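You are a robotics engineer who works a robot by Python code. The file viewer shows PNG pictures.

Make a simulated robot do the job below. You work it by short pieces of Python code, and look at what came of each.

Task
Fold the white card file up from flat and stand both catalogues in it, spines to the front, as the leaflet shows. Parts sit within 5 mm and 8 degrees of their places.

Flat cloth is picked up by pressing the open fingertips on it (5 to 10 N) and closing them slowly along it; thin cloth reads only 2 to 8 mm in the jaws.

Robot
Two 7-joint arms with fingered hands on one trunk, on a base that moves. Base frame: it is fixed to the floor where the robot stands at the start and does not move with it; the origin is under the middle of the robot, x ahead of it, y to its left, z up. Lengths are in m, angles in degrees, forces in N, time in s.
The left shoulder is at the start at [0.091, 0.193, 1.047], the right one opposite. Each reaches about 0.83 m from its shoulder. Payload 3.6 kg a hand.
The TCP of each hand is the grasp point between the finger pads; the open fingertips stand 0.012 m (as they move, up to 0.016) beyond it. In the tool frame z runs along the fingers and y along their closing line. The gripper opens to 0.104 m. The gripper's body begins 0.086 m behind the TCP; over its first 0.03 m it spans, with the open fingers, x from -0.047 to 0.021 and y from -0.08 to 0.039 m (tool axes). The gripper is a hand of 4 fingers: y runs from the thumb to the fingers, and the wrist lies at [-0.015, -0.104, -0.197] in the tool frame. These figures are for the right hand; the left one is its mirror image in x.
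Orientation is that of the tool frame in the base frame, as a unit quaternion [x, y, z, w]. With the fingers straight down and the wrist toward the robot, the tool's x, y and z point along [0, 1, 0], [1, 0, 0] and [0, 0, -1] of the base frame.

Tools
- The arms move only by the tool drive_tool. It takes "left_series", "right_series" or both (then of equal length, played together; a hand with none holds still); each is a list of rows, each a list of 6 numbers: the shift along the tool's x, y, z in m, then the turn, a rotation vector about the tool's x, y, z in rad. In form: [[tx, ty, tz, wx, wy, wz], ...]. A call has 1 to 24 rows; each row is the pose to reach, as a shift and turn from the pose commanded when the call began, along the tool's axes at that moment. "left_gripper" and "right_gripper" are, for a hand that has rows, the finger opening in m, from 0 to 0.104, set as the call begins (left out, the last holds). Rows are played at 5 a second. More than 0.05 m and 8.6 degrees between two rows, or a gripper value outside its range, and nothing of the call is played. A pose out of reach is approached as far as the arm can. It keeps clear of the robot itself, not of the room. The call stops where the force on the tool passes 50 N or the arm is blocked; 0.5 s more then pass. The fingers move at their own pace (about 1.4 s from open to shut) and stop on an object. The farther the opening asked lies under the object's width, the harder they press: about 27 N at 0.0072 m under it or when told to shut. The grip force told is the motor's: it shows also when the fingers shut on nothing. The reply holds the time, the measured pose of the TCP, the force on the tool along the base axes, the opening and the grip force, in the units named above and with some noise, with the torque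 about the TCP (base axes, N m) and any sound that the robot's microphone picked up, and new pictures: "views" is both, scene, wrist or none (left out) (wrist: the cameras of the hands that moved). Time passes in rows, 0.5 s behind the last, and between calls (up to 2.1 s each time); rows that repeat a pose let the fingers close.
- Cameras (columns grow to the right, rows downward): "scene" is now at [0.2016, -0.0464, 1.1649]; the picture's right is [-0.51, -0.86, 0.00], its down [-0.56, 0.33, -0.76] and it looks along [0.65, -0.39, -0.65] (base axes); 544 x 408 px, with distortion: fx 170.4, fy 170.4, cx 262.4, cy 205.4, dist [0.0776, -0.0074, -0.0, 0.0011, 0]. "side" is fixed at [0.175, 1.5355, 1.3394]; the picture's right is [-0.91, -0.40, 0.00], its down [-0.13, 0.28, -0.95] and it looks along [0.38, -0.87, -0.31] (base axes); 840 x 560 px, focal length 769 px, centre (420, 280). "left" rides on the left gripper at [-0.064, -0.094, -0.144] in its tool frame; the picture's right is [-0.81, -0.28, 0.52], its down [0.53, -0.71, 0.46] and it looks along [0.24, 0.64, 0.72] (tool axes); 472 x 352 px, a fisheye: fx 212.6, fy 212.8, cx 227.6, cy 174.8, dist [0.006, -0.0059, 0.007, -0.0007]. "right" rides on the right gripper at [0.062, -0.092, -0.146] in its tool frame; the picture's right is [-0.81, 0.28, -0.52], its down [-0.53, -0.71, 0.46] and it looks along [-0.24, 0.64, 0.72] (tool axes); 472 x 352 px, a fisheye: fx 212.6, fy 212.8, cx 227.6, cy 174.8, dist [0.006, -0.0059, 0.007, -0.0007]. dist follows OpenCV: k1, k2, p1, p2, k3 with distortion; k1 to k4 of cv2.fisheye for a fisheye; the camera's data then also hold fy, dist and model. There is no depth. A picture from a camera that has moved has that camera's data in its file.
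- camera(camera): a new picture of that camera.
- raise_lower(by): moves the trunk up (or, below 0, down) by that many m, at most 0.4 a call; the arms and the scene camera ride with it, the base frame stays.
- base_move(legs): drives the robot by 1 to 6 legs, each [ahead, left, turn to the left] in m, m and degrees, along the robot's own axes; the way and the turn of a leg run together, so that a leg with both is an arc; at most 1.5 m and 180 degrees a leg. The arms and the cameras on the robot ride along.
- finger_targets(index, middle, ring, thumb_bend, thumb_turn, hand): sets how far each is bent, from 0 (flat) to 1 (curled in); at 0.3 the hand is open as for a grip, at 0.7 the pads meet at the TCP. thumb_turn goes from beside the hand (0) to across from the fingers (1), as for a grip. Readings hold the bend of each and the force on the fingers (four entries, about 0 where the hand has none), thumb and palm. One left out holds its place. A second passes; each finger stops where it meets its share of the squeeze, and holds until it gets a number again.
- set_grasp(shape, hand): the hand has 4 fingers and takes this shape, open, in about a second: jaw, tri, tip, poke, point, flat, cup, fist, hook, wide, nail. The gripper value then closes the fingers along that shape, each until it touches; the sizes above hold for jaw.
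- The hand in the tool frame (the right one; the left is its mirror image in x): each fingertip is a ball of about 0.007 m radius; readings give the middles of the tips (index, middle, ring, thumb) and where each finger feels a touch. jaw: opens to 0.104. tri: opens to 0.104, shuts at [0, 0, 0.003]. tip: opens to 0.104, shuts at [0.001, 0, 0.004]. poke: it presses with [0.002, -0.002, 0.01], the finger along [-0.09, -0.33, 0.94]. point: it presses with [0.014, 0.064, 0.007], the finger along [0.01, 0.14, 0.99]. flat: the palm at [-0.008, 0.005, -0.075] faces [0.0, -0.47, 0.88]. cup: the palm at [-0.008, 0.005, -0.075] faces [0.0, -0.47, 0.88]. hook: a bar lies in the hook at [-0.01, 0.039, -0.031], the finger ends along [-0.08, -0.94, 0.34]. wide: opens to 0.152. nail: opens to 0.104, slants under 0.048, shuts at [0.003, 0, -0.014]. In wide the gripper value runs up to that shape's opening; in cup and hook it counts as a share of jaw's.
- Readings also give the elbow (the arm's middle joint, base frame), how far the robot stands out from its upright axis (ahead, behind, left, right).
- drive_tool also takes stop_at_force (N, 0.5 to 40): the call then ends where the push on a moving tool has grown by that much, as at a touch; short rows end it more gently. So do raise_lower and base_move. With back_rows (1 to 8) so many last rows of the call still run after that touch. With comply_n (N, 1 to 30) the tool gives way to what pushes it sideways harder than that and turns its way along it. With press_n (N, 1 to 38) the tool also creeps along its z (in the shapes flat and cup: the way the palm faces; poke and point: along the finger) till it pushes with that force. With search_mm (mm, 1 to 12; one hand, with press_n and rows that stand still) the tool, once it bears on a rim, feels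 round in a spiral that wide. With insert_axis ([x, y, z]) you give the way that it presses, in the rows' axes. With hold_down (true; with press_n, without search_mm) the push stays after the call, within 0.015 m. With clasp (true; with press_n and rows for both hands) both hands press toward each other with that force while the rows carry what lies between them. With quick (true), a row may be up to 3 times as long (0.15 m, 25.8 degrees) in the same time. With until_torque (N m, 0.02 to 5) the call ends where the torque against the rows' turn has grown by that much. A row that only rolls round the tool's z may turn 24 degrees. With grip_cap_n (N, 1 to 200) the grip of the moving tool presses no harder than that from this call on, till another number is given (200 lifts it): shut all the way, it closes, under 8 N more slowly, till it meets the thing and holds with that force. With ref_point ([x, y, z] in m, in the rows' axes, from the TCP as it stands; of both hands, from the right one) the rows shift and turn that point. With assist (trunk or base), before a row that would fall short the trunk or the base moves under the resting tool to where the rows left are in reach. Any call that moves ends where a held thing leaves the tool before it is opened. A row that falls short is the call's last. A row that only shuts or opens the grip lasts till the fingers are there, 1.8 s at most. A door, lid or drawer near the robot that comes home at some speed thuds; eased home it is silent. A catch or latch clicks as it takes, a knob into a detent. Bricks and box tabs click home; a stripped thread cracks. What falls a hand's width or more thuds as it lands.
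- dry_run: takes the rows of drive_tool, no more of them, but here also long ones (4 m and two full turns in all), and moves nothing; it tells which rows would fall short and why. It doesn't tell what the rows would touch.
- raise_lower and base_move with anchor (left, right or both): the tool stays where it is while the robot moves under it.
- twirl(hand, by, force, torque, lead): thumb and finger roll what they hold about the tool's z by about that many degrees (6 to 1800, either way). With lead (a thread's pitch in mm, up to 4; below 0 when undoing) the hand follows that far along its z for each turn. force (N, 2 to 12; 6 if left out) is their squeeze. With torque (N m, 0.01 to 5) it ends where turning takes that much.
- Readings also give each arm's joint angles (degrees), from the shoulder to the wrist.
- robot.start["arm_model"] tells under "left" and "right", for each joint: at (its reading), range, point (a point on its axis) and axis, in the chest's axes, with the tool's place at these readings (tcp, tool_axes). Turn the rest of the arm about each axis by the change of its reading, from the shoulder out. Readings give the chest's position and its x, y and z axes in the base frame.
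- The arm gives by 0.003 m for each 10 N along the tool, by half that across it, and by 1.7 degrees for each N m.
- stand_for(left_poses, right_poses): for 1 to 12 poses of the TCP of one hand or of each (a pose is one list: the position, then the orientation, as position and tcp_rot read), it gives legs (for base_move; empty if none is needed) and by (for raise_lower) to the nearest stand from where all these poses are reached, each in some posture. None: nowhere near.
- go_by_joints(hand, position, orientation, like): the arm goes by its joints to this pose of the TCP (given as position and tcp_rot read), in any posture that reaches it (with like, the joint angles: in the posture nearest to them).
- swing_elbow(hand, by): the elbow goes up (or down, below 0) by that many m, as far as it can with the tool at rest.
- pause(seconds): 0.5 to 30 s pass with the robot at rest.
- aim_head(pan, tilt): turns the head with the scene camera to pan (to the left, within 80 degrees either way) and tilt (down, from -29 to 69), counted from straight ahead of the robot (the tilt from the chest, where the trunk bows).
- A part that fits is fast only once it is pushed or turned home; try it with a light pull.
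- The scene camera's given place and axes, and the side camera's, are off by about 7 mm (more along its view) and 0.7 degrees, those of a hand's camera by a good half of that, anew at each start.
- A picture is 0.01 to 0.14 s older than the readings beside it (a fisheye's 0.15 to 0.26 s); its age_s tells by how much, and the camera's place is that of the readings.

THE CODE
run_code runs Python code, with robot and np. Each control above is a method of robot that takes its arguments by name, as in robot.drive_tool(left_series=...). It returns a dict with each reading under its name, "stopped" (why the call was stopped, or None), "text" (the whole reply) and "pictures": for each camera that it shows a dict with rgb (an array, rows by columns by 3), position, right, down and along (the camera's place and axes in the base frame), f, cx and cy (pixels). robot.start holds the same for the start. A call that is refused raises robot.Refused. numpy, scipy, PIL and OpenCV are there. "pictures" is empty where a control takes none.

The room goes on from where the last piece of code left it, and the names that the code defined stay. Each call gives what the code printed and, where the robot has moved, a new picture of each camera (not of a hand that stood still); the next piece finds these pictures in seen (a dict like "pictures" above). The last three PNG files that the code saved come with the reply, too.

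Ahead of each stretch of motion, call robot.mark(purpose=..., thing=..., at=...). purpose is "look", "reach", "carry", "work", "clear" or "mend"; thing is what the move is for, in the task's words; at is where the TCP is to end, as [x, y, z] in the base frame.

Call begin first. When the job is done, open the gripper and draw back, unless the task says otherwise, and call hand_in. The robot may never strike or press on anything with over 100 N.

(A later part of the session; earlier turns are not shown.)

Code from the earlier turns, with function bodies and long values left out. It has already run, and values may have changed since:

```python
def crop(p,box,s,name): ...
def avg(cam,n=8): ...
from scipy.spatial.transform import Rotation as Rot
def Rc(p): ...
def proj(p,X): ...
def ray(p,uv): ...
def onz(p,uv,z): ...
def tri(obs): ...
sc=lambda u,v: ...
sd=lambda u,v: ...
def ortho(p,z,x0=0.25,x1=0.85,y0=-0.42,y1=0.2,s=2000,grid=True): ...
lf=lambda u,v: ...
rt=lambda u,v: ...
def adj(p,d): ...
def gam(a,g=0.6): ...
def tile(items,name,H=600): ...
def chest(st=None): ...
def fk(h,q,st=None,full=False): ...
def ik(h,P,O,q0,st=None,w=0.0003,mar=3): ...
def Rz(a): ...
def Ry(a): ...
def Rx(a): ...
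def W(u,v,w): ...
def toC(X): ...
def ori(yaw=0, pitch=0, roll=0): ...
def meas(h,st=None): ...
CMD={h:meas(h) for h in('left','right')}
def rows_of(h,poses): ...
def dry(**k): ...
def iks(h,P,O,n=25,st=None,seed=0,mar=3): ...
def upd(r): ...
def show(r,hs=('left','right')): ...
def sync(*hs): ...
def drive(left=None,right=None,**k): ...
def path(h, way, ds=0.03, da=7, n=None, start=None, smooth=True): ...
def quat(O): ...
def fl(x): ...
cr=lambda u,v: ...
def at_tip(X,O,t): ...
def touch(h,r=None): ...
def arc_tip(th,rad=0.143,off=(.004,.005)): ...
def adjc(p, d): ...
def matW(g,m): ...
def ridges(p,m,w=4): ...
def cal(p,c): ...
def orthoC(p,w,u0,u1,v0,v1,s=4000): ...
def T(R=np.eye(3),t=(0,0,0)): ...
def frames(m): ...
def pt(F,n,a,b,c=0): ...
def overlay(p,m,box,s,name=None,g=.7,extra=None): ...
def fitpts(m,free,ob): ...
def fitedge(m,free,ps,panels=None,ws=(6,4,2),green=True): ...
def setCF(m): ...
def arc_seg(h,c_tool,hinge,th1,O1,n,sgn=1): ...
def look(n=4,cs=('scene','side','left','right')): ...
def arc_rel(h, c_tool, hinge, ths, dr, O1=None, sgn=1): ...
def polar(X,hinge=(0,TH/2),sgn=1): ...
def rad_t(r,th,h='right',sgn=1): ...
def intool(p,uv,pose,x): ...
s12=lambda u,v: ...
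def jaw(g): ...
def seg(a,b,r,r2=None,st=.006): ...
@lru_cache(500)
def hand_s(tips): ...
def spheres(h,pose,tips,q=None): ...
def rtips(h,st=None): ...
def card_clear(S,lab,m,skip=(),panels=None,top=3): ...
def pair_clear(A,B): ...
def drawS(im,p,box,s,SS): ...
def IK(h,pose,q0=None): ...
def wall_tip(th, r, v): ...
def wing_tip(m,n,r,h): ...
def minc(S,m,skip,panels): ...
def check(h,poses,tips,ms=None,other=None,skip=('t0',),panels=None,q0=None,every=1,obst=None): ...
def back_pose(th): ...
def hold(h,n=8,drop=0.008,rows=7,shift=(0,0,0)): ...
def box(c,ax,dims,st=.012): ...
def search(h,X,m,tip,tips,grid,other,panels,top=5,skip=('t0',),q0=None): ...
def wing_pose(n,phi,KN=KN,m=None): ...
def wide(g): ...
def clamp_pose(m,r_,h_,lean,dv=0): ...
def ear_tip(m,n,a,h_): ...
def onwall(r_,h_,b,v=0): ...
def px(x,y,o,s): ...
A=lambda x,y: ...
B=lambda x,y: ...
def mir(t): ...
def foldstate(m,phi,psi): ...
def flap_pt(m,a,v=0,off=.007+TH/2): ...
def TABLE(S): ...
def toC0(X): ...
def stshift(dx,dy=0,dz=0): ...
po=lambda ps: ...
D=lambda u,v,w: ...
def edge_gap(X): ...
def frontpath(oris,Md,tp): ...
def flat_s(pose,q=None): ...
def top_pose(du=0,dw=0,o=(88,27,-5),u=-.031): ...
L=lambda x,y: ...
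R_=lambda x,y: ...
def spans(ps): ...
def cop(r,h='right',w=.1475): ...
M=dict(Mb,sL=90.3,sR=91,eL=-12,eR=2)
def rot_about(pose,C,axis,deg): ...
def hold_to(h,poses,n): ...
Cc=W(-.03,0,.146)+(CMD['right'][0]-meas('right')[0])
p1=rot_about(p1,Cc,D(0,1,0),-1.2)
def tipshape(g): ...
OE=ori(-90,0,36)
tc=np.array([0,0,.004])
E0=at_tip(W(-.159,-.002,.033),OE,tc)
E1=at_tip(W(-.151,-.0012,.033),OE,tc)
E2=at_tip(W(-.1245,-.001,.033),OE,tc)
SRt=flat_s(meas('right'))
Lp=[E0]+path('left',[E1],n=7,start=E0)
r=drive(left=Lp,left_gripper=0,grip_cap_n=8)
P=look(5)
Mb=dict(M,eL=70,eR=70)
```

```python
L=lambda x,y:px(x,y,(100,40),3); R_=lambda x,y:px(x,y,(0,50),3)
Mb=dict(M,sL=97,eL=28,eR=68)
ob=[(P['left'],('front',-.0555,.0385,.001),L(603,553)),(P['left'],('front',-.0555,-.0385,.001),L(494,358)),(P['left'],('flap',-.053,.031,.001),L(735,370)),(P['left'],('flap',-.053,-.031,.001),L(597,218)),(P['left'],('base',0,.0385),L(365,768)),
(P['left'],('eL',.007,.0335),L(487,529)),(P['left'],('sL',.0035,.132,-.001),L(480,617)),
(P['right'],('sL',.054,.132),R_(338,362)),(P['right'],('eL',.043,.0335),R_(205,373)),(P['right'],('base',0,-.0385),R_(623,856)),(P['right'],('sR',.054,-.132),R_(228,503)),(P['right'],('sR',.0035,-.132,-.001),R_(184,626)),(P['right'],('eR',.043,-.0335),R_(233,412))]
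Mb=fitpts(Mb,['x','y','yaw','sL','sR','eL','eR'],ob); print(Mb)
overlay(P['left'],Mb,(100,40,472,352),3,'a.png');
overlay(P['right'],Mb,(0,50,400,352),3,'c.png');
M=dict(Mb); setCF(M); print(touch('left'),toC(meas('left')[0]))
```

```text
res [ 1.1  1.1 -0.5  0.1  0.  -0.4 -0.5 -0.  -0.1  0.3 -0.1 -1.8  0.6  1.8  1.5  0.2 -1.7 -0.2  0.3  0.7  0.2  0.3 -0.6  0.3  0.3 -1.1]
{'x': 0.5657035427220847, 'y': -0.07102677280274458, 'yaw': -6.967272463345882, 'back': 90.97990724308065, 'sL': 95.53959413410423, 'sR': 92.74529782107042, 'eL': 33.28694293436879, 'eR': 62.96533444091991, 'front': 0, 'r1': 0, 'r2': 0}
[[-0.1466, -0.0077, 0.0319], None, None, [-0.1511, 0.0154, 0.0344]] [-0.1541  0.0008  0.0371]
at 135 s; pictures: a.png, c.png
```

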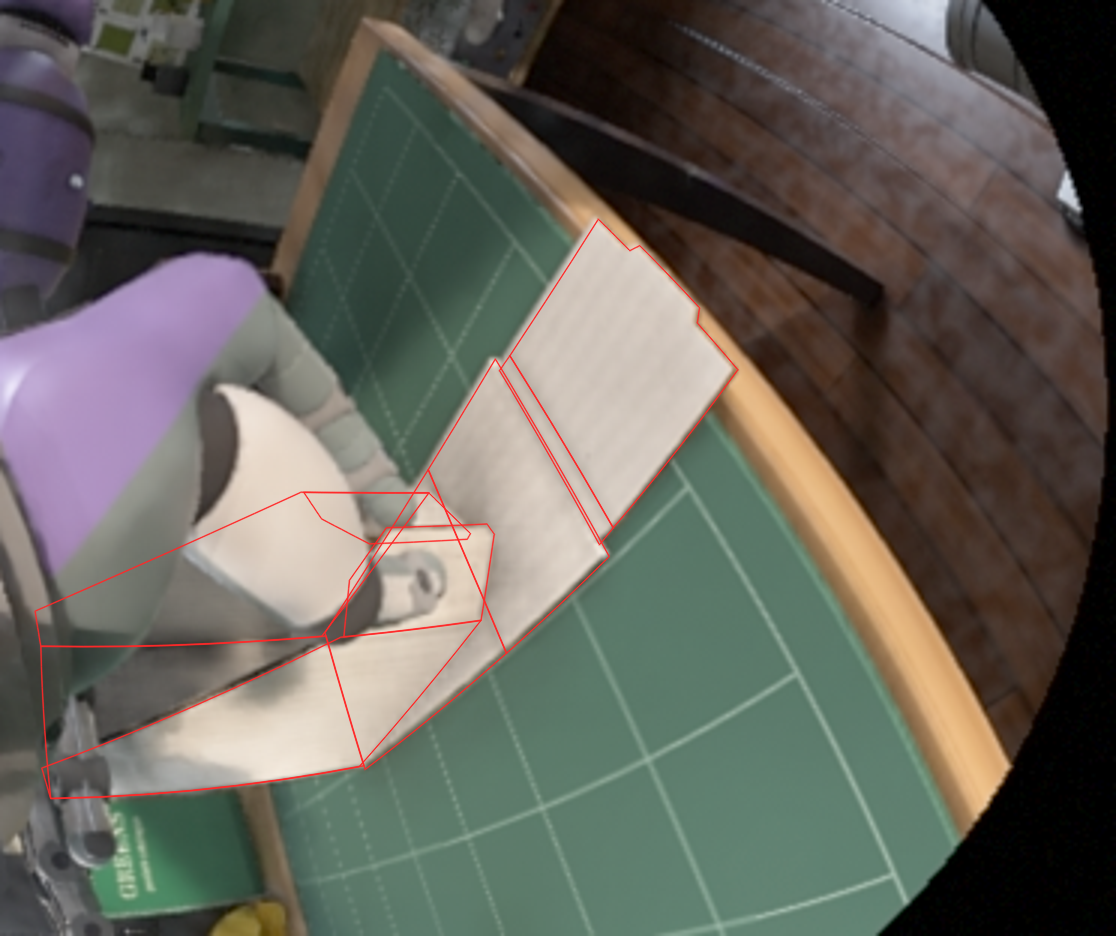

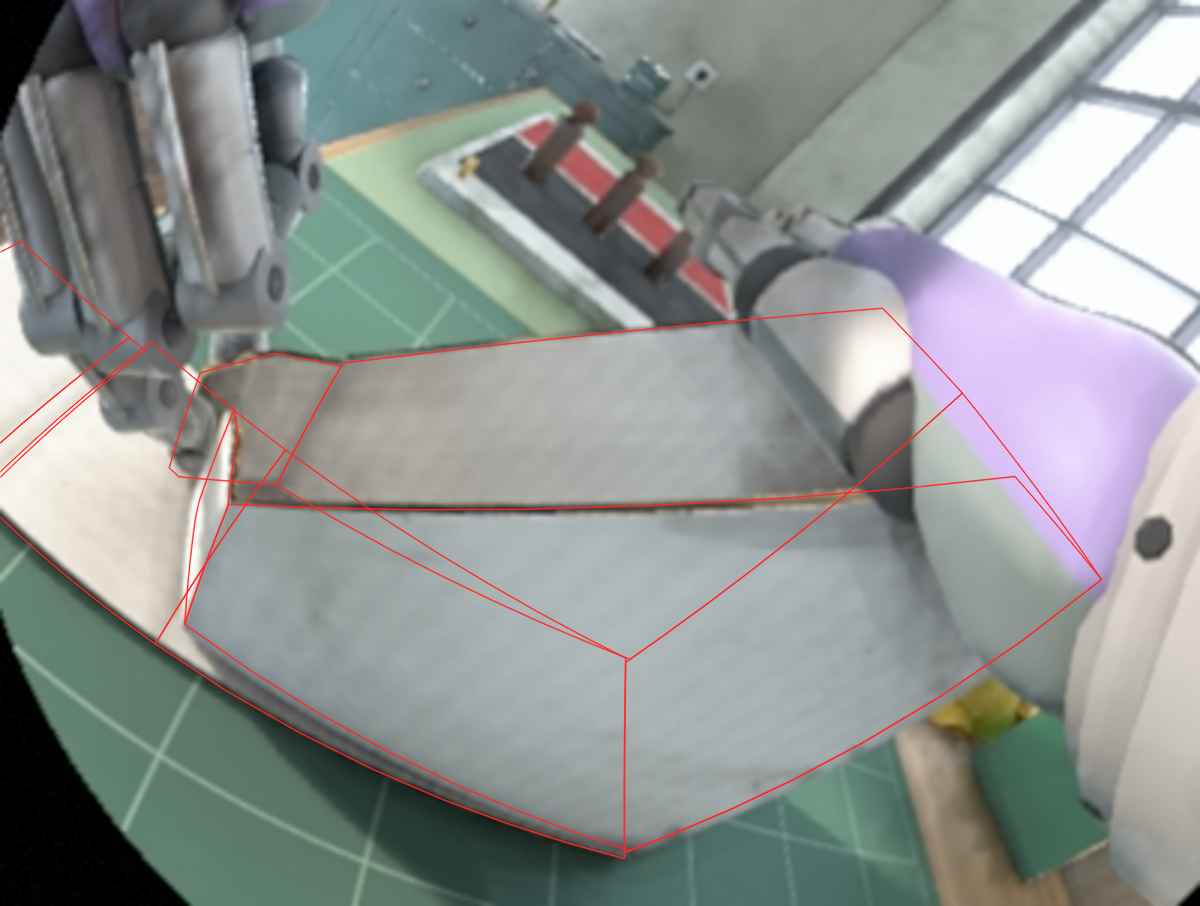

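```python
tc=np.array([0,0,.005])
I0=at_tip(W(-.1168,-.002,.061),ori(-90,0,38),tc)
way=[at_tip(W(-.164,.001,.046),OE,tc),at_tip(W(-.160,0,.066),OE,tc),at_tip(W(-.140,-.002,.074),ori(-90,0,38),tc),at_tip(W(-.126,-.002,.070),ori(-90,0,38),tc),I0]
Mr=dict(M,eL=17,eR=32)
for ps in way: 
    S=spheres('left',ps,tipshape(.01)); print(card_clear(*S,Mr,top=3),pair_clear(S,SRt))
robot.mark(purpose='mend',thing='card file sides',at=fl(I0[0]))
r=drive(left=way,left_gripper=.010); show(r); print(touch('left'),cop(r))
P=look(5)
overlay(P['right'],Mr,(0,50,400,352),3,'c.png');overlay(P['left'],Mr,(100,40,472,352),3,'a.png');
```

```text
[('eL', (-3, 't3')), ('eR', (-2, 't0')), ('sL', (25, 't3'))] (77, 'f2', 'th')
[('eL', (11, 't3')), ('eR', (12, 't0')), ('sL', (25, 't3'))] (67, 'f2', 'th')
[('eL', (16, 't3')), ('eR', (16, 't0')), ('sL', (17, 't3'))] (48, 'f2', 'th')
[('sL', (8, 't3')), ('sR', (9, 't0')), ('eL', (15, 't3'))] (36, 'f2', 'th')
[('sL', (-2, 't3')), ('sR', (-1, 'f0')), ('eL', (11, 't3'))] (32, 'f2', 'th')
t 136.4 stopped: stopped in row 4 (left hand): the held thing left the tool; the commanded pose is now the measured one {}
left tcp(card) [-0.1628 -0.0007  0.0651] cmd-meas [0. 0. 0.] ang 0.0 F(card) [-0.9  0.4  0.1] gap 0.0122 grip 6.2 ff [0.0, 0.1, 0.0, 0.0, 0.0, 0.1]
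   tips(card) [[-0.1635, -0.0033, 0.0628], [-0.19, 0.0014, 0.1175], [-0.1813, 0.0045, 0.1323], [-0.1642, 0.0093, 0.0633]] q [62.8, 33.4, -70.6, 124.1, 27.6, -54.1, -27.4]
right tcp(card) [-0.0364  0.0378  0.0687] cmd-meas [-0.0019  0.0005 -0.0143] ang 1.8 F(card) [-2.6  2.7 30.5] gap 0.0959 grip 0.0 ff [0.1, 3.8, 11.9, 0.0, 1.5, 14.4]
   tips(card) [[-0.0512, 0.1133, 0.1321], [-0.0269, 0.1225, 0.1372], [-0.0064, 0.1112, 0.1382], [-0.0841, 0.0694, 0.1307]] q [63.1, 32.9, -45.3, 83.4, 101.6, -49.7, -72.3]
[[-0.1552, -0.0093, 0.0599], None, None, [-0.1597, 0.0139, 0.0624]] ('F', array([-2.6,  2.7, 30.5]), 'CoP u,v', array([-0.0325,  0.0028]), 'Tz', np.float64(-0.008))
at 136 s; pictures: scene, left, side, c.png, a.png
```

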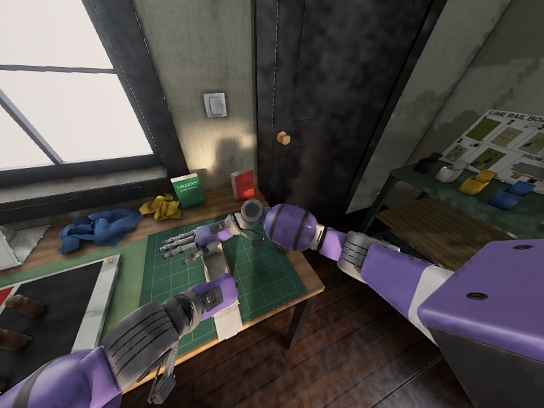

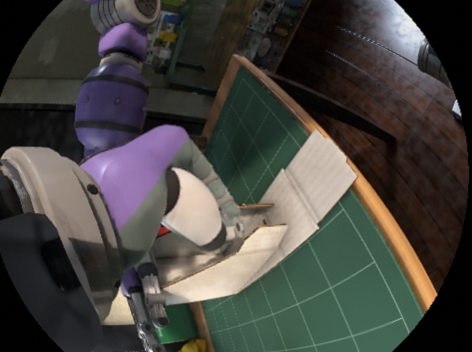

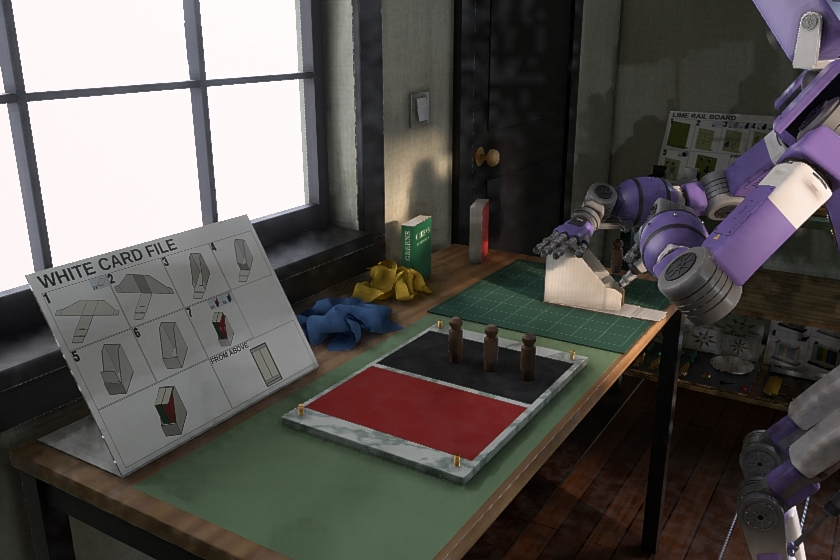

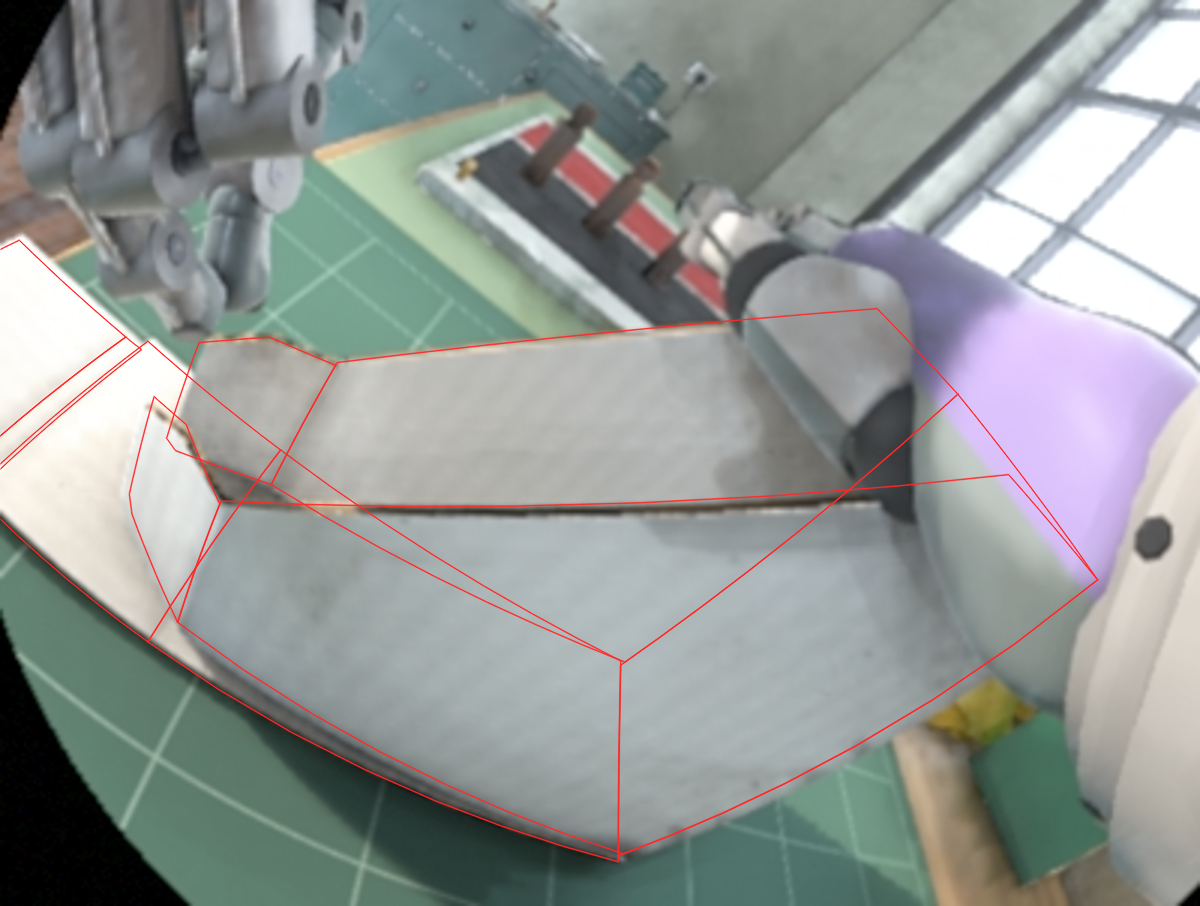

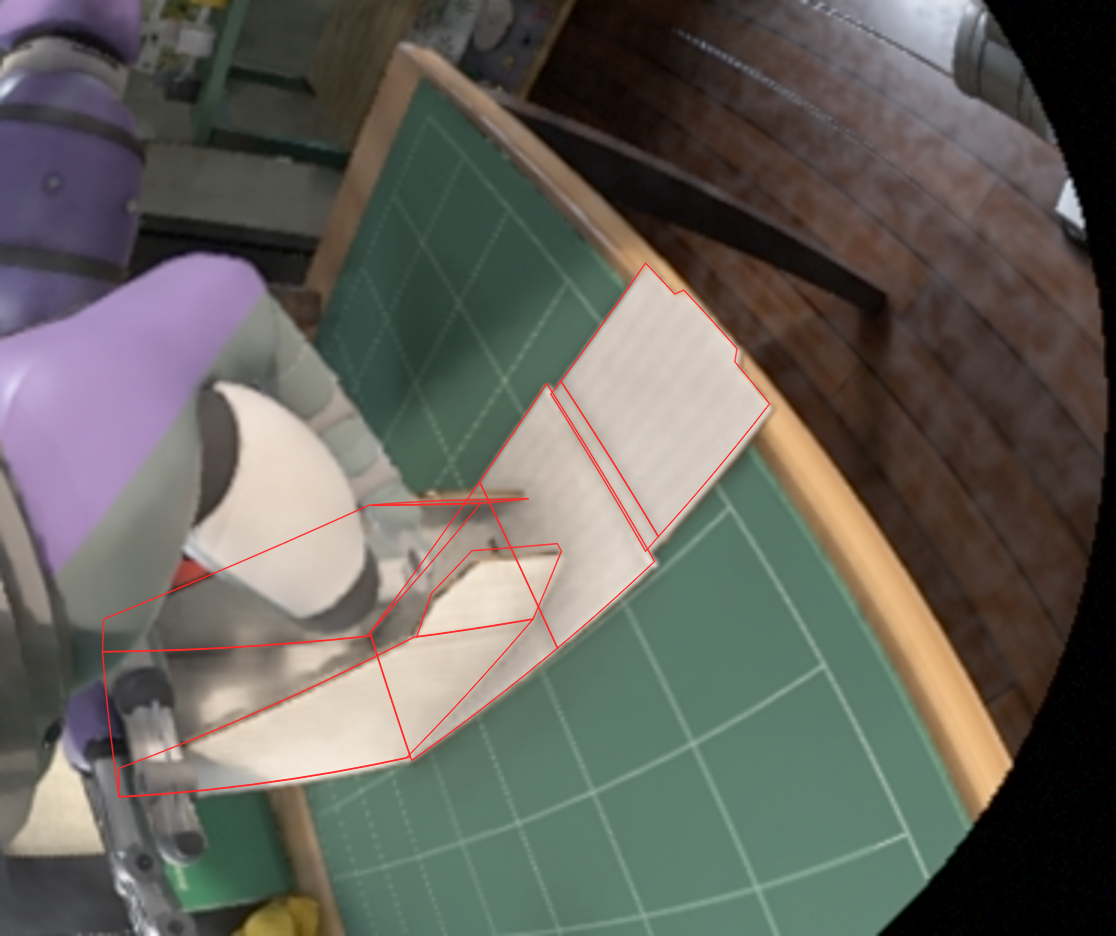

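```python
M.update(eL=15,eR=28)
O38=ori(-90,0,38)
way=[at_tip(W(-.146,-.003,.071),O38,tc),at_tip(W(-.128,-.005,.071),O38,tc),at_tip(W(-.1168,-.005,.061),O38,tc)]
r=drive(left=way); show(r,('left',)); print(touch('left'))
I1=at_tip(W(-.1168,-.001,.061),O38,tc)
r=drive(left=path('left',[I1],n=2)+[I1]*2,left_gripper=.036,grip_cap_n=200); show(r); print(touch('left'),cop(r),r['left_fingertips'])
P=look(5); Mb=dict(M,sL=90,sR=90)
overlay(P['right'],Mb,(0,50,400,352),3,'c.png');overlay(P['left'],Mb,(100,40,472,352),3,'a.png');
```

```text
t 137.5 stopped: None {}
left tcp(card) [-0.12   -0.0039  0.0659] cmd-meas [ 0.0001 -0.0011 -0.001 ] ang 0.3 F(card) [-0.1  0.1 -0.1] gap 0.0115 grip 0.0 ff [0.0, 0.1, 0.0, 0.0, 0.0, 0.0]
   tips(card) [[-0.119, -0.0165, 0.0629], [-0.1415, -0.0001, 0.1085], [-0.1342, 0.0028, 0.1251], [-0.1174, 0.0083, 0.0634]] q [66.3, 30.4, -70.0, 116.4, 30.8, -50.8, -30.6]
[[-0.1122, -0.0123, 0.0609], None, None, [-0.117, 0.0107, 0.0632]]
t 138.8 stopped: None {}
left tcp(card) [-0.1214 -0.0013  0.0664] cmd-meas [ 0.0016  0.0003 -0.0015] ang 0.2 F(card) [-0.5 -2.8 -0.2] gap 0.0375 grip 0.1 ff [1.1, 0.1, 0.1, 0.0, 3.6, 0.0]
   tips(card) [[-0.1193, -0.029, 0.064], [-0.143, 0.0026, 0.1089], [-0.1357, 0.0056, 0.1256], [-0.1197, 0.0237, 0.0633]] q [66.3, 31.0, -69.9, 116.7, 31.1, -50.5, -30.7]
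right tcp(card) [-0.0363  0.0363  0.0681] cmd-meas [-0.0019  0.002  -0.0137] ang 1.8 F(card) [-2.3  0.1 29.9] gap 0.0959 grip 0.0 ff [0.0, 10.3, 2.1, 0.0, 0.1, 18.1]
   tips(card) [[-0.0508, 0.1119, 0.1314], [-0.0285, 0.1216, 0.1358], [-0.0066, 0.1096, 0.1362], [-0.0823, 0.0691, 0.1311]] q [63.2, 33.0, -45.3, 83.3, 101.6, -50.0, -72.1]
[[-0.1225, -0.0394, 0.0675], None, None, [-0.1216, 0.0343, 0.0662]] ('F', array([-2.3,  0.1, 29.9]), 'CoP u,v', array([-0.0394, -0.0075]), 'Tz', np.float64(0.042)) [[0.0001, 0.0277, 0.0032], [0.0091, -0.0038, -0.0468], [0.0251, -0.0067, -0.0555], [-0.0004, -0.025, 0.0035]]
at 139 s; pictures: scene, left, side, c.png, a.png
```

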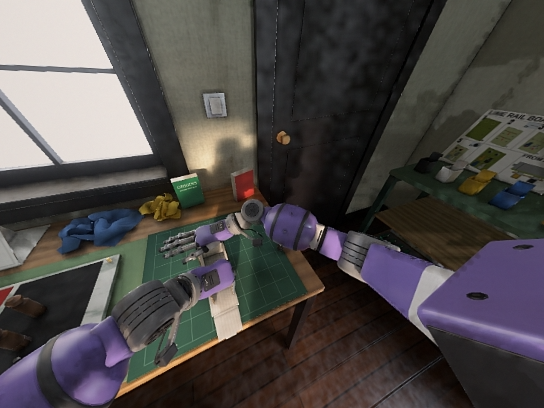

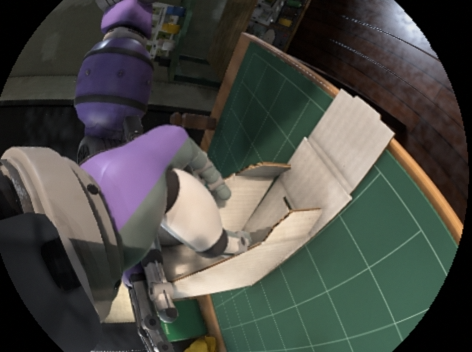

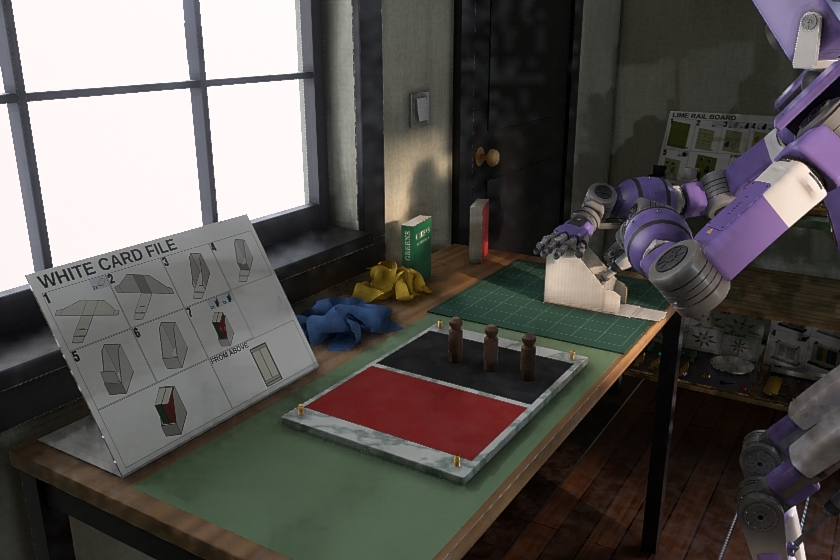

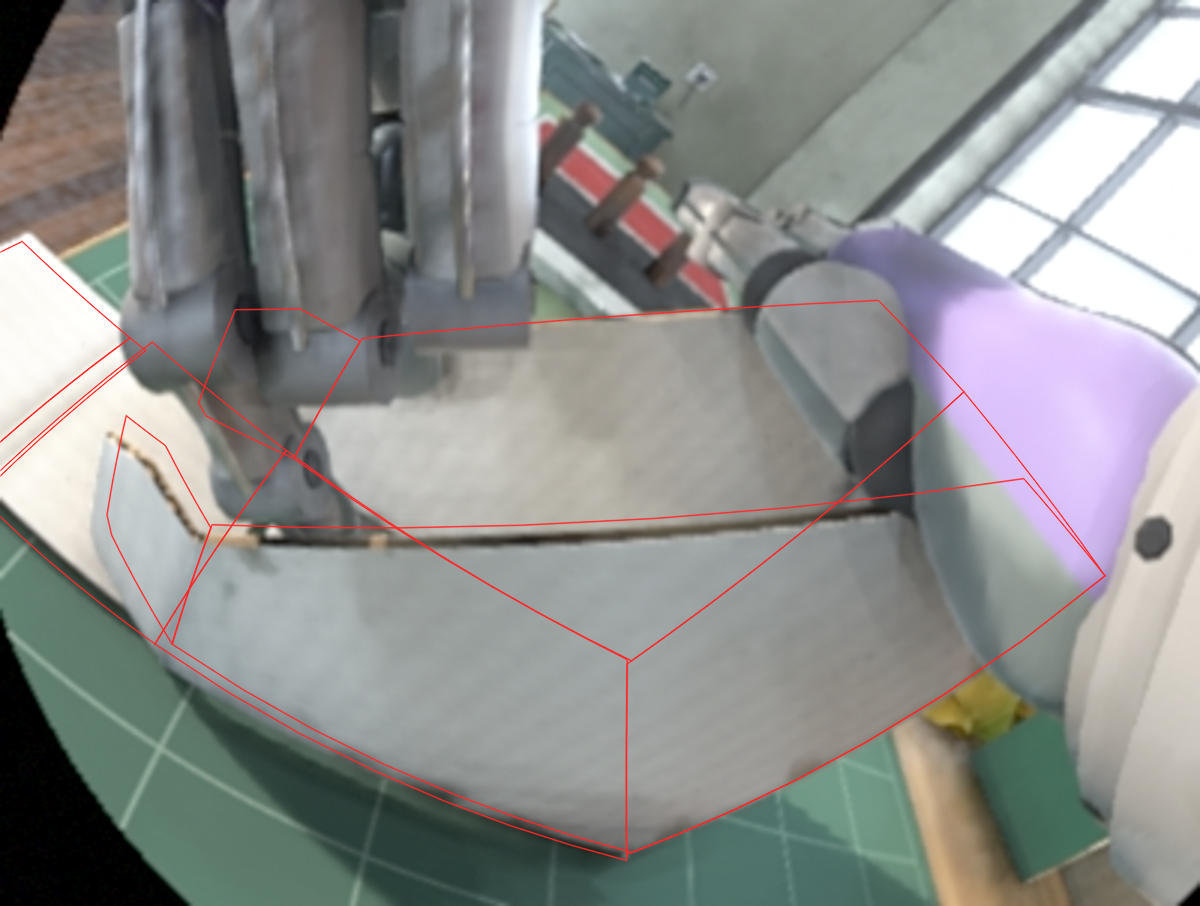

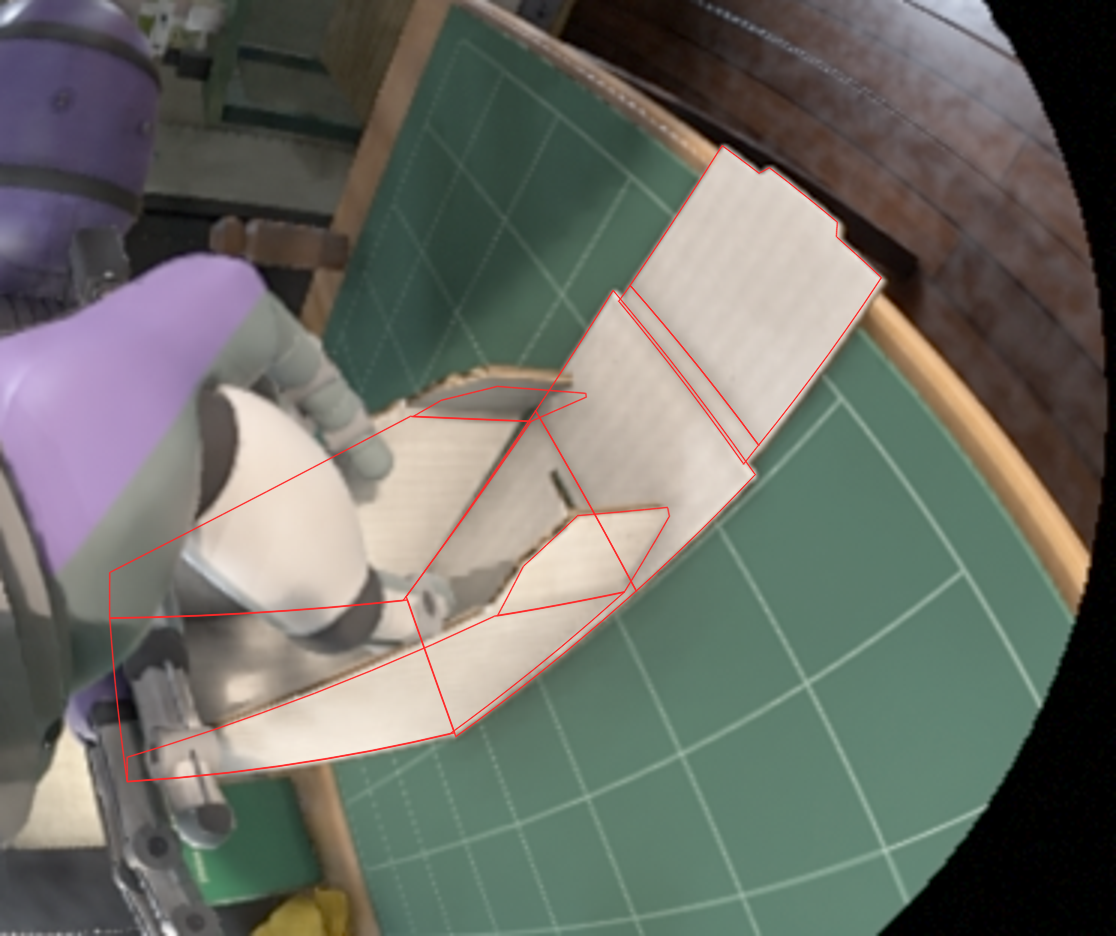

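```python
M.update(sL=90.4,sR=88)
tc=np.array([0,0,.004])
way=[at_tip(W(-.126,-.002,.073),O38,tc),at_tip(W(-.143,-.002,.074),O38,tc),at_tip(W(-.157,0,.070),O38,tc)]
robot.mark(purpose='reach',thing='card file ears',at=fl(W(-.16,0,.037)))
r=drive(left=way); print(r['stopped'])
E0=at_tip(W(-.160,.001,.035),O38,tc)
way=[at_tip(W(-.161,.001,.067),O38,tc),at_tip(W(-.161,.001,.057),O38,tc),at_tip(W(-.1605,.001,.045),O38,tc),E0]
r=drive(left=way,left_gripper=.072); show(r,('left',)); print(touch('left'))
robot.mark(purpose='work',thing='card file ears',at=fl(W(-.128,0,.037)))
E1=at_tip(W(-.151,-.001,.035),O38,tc)
r=drive(left=[E0]+path('left',[E1],n=7,start=E0),left_gripper=0,grip_cap_n=6.5); show(r); print(touch('left'),cop(r))
P=look(5); Mb=dict(M,sR=89,eL=55,eR=60)
overlay(P['right'],Mb,(0,50,400,352),3,'c.png');overlay(P['left'],Mb,(100,40,472,352),3,'a.png');
```

```text
None
t 141.3 stopped: None {}
left tcp(card) [-0.164   0.0024  0.0391] cmd-meas [ 0.0015 -0.0014 -0.0009] ang 0.4 F(card) [0.8 0.3 0.3] gap 0.0723 grip 0.0 ff [0.0, 0.1, 0.0, 0.0, 0.0, 0.1]
   tips(card) [[-0.1611, -0.0409, 0.036], [-0.1855, 0.0062, 0.0817], [-0.1782, 0.0091, 0.0983], [-0.1626, 0.0462, 0.0368]] q [58.9, 33.6, -71.3, 121.2, 22.4, -49.6, -28.1]
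[[-0.165, -0.0357, 0.0401], None, None, [-0.1643, 0.038, 0.039]]
t 144.2 stopped: None {}
left tcp(card) [-0.1543 -0.0003  0.0387] cmd-meas [ 0.0008 -0.0007 -0.0005] ang 0.4 F(card) [-1.   0.1  0.7] gap 0.024 grip 5.1 ff [1.4, 0.0, 0.0, 0.1, 1.6, 0.0]
   tips(card) [[-0.1533, -0.0134, 0.0357], [-0.1817, 0.0019, 0.0883], [-0.1732, 0.0052, 0.1043], [-0.1541, 0.0188, 0.0362]] q [60.0, 32.8, -71.3, 119.5, 23.7, -49.1, -28.8]
right tcp(card) [-0.0357  0.0376  0.0699] cmd-meas [-0.0025  0.0007 -0.0155] ang 1.7 F(card) [-0.9  2.  30.8] gap 0.0959 grip 0.2 ff [0.1, 5.5, 12.3, 0.1, 0.0, 12.9]
   tips(card) [[-0.0505, 0.1129, 0.1334], [-0.0268, 0.1218, 0.1385], [-0.0057, 0.1118, 0.1401], [-0.0813, 0.0687, 0.1318]] q [63.1, 32.9, -45.1, 83.2, 101.8, -50.0, -72.5]
[[-0.1448, -0.0135, 0.0332], None, None, [-0.1487, 0.0146, 0.0365]] ('F', array([-0.9,  2. , 30.8]), 'CoP u,v', array([-0.0307,  0.0085]), 'Tz', np.float64(0.028))
at 144 s; pictures: scene, left, side, c.png, a.png
```

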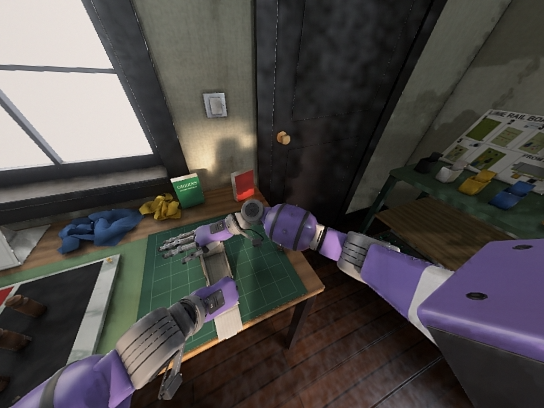

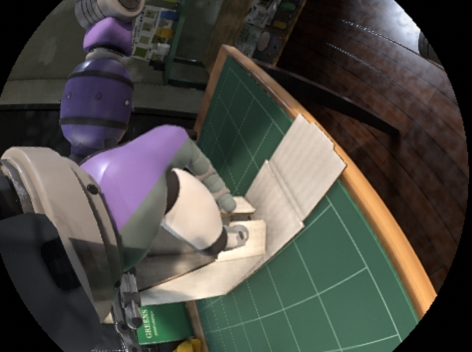

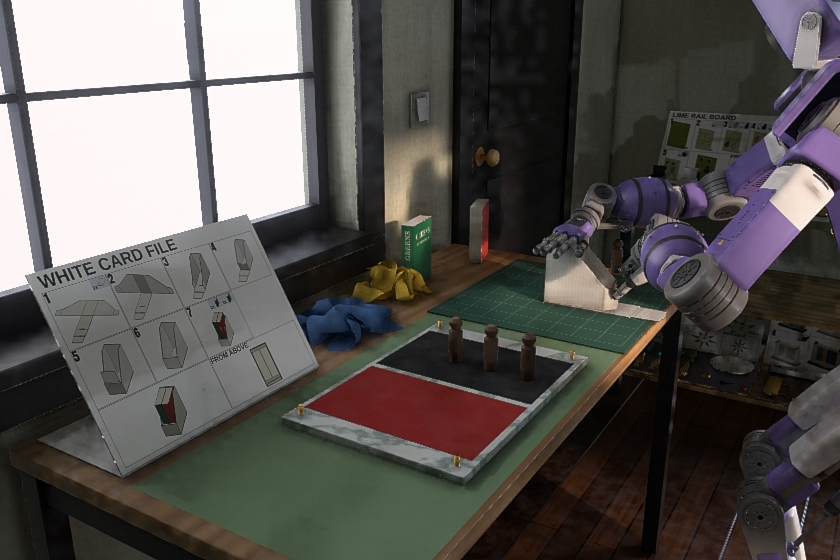

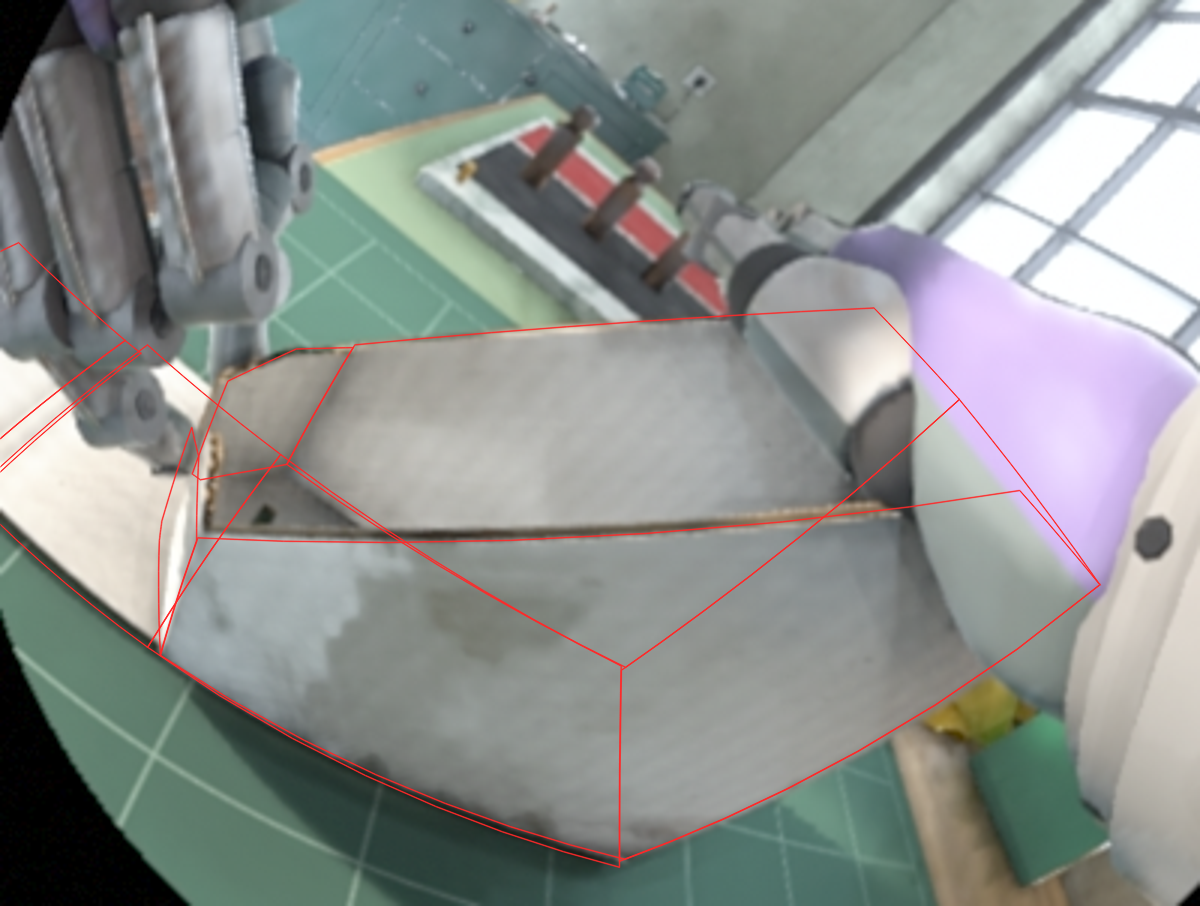

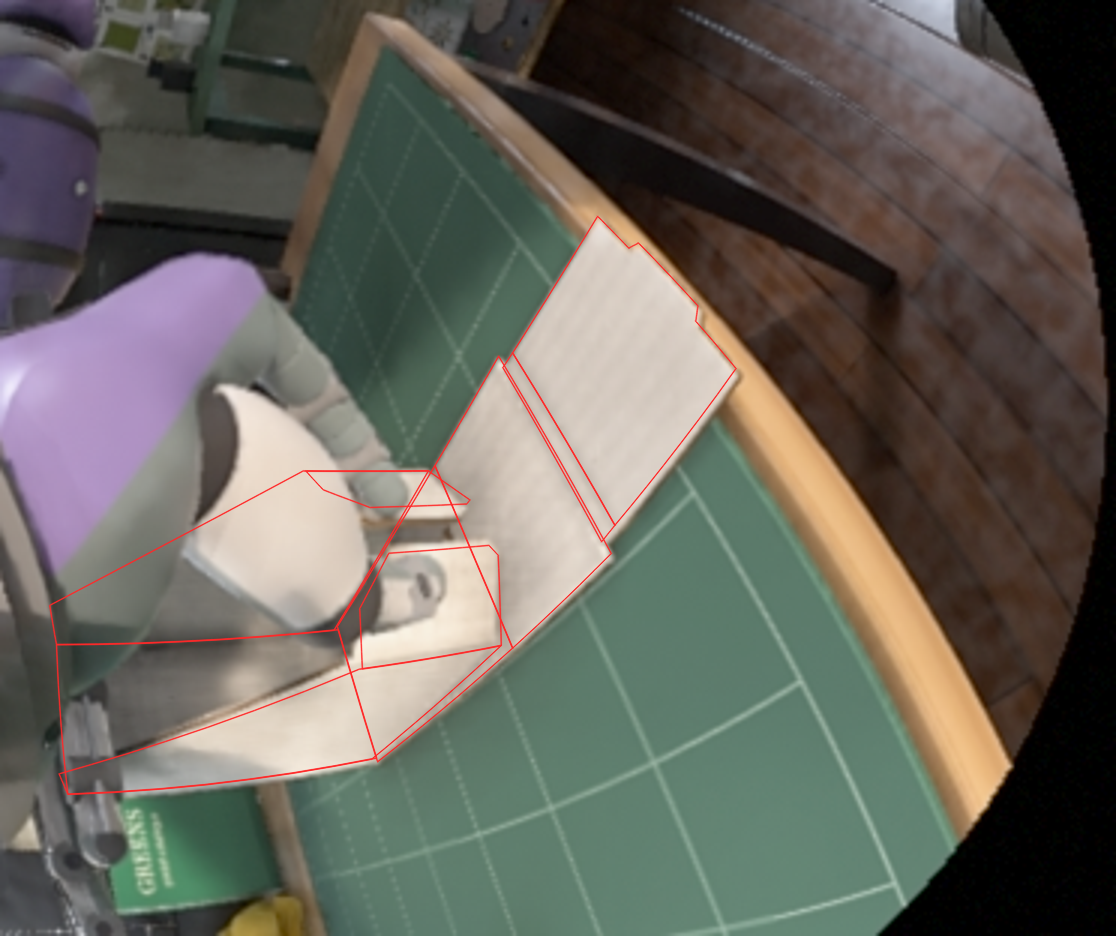

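```python
E2=at_tip(W(-.1245,-.0005,.037),O38,tc)
r=drive(left=path('left',[E2],n=9),stop_at_force=6.5); show(r); print(touch('left'),cop(r))
P=look(5); Mb=dict(M,sL=91.3,sR=90,eL=115,eR=115)
overlay(P['right'],Mb,(0,50,400,352),3,'c.png');overlay(P['left'],Mb,(100,40,472,352),3,'a.png');
```

```text
t 146.8 stopped: None {}
left tcp(card) [-0.1282  0.0005  0.04  ] cmd-meas [ 0.0012 -0.001   0.0002] ang 0.4 F(card) [-2.4  0.3 -1.3] gap 0.0 grip 6.9 ff [0.1, 0.1, 0.0, 0.1, 0.0, 0.0]
   tips(card) [[-0.1273, -0.005, 0.0354], [-0.1501, 0.0043, 0.0829], [-0.1421, 0.0075, 0.0984], [-0.1265, 0.008, 0.0364]] q [63.4, 31.5, -71.1, 115.0, 28.2, -47.2, -31.0]
right tcp(card) [-0.0352  0.036   0.0673] cmd-meas [-0.003   0.0022 -0.0129] ang 1.8 F(card) [-0.1 -0.5 29.9] gap 0.0959 grip 0.0 ff [0.1, 9.5, 1.1, 0.0, 0.1, 19.3]
   tips(card) [[-0.0498, 0.1118, 0.1304], [-0.027, 0.1208, 0.1337], [-0.0051, 0.1089, 0.1365], [-0.0806, 0.0675, 0.1291]] q [63.3, 33.0, -45.3, 83.2, 101.6, -50.0, -72.1]
[[-0.1187, -0.0128, 0.0345], None, None, [-0.1226, 0.0154, 0.0378]] ('F', array([-0.1, -0.5, 29.9]), 'CoP u,v', array([-0.0347, -0.0111]), 'Tz', np.float64(-0.043))
at 147 s; pictures: scene, left, side, c.png, a.png
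```

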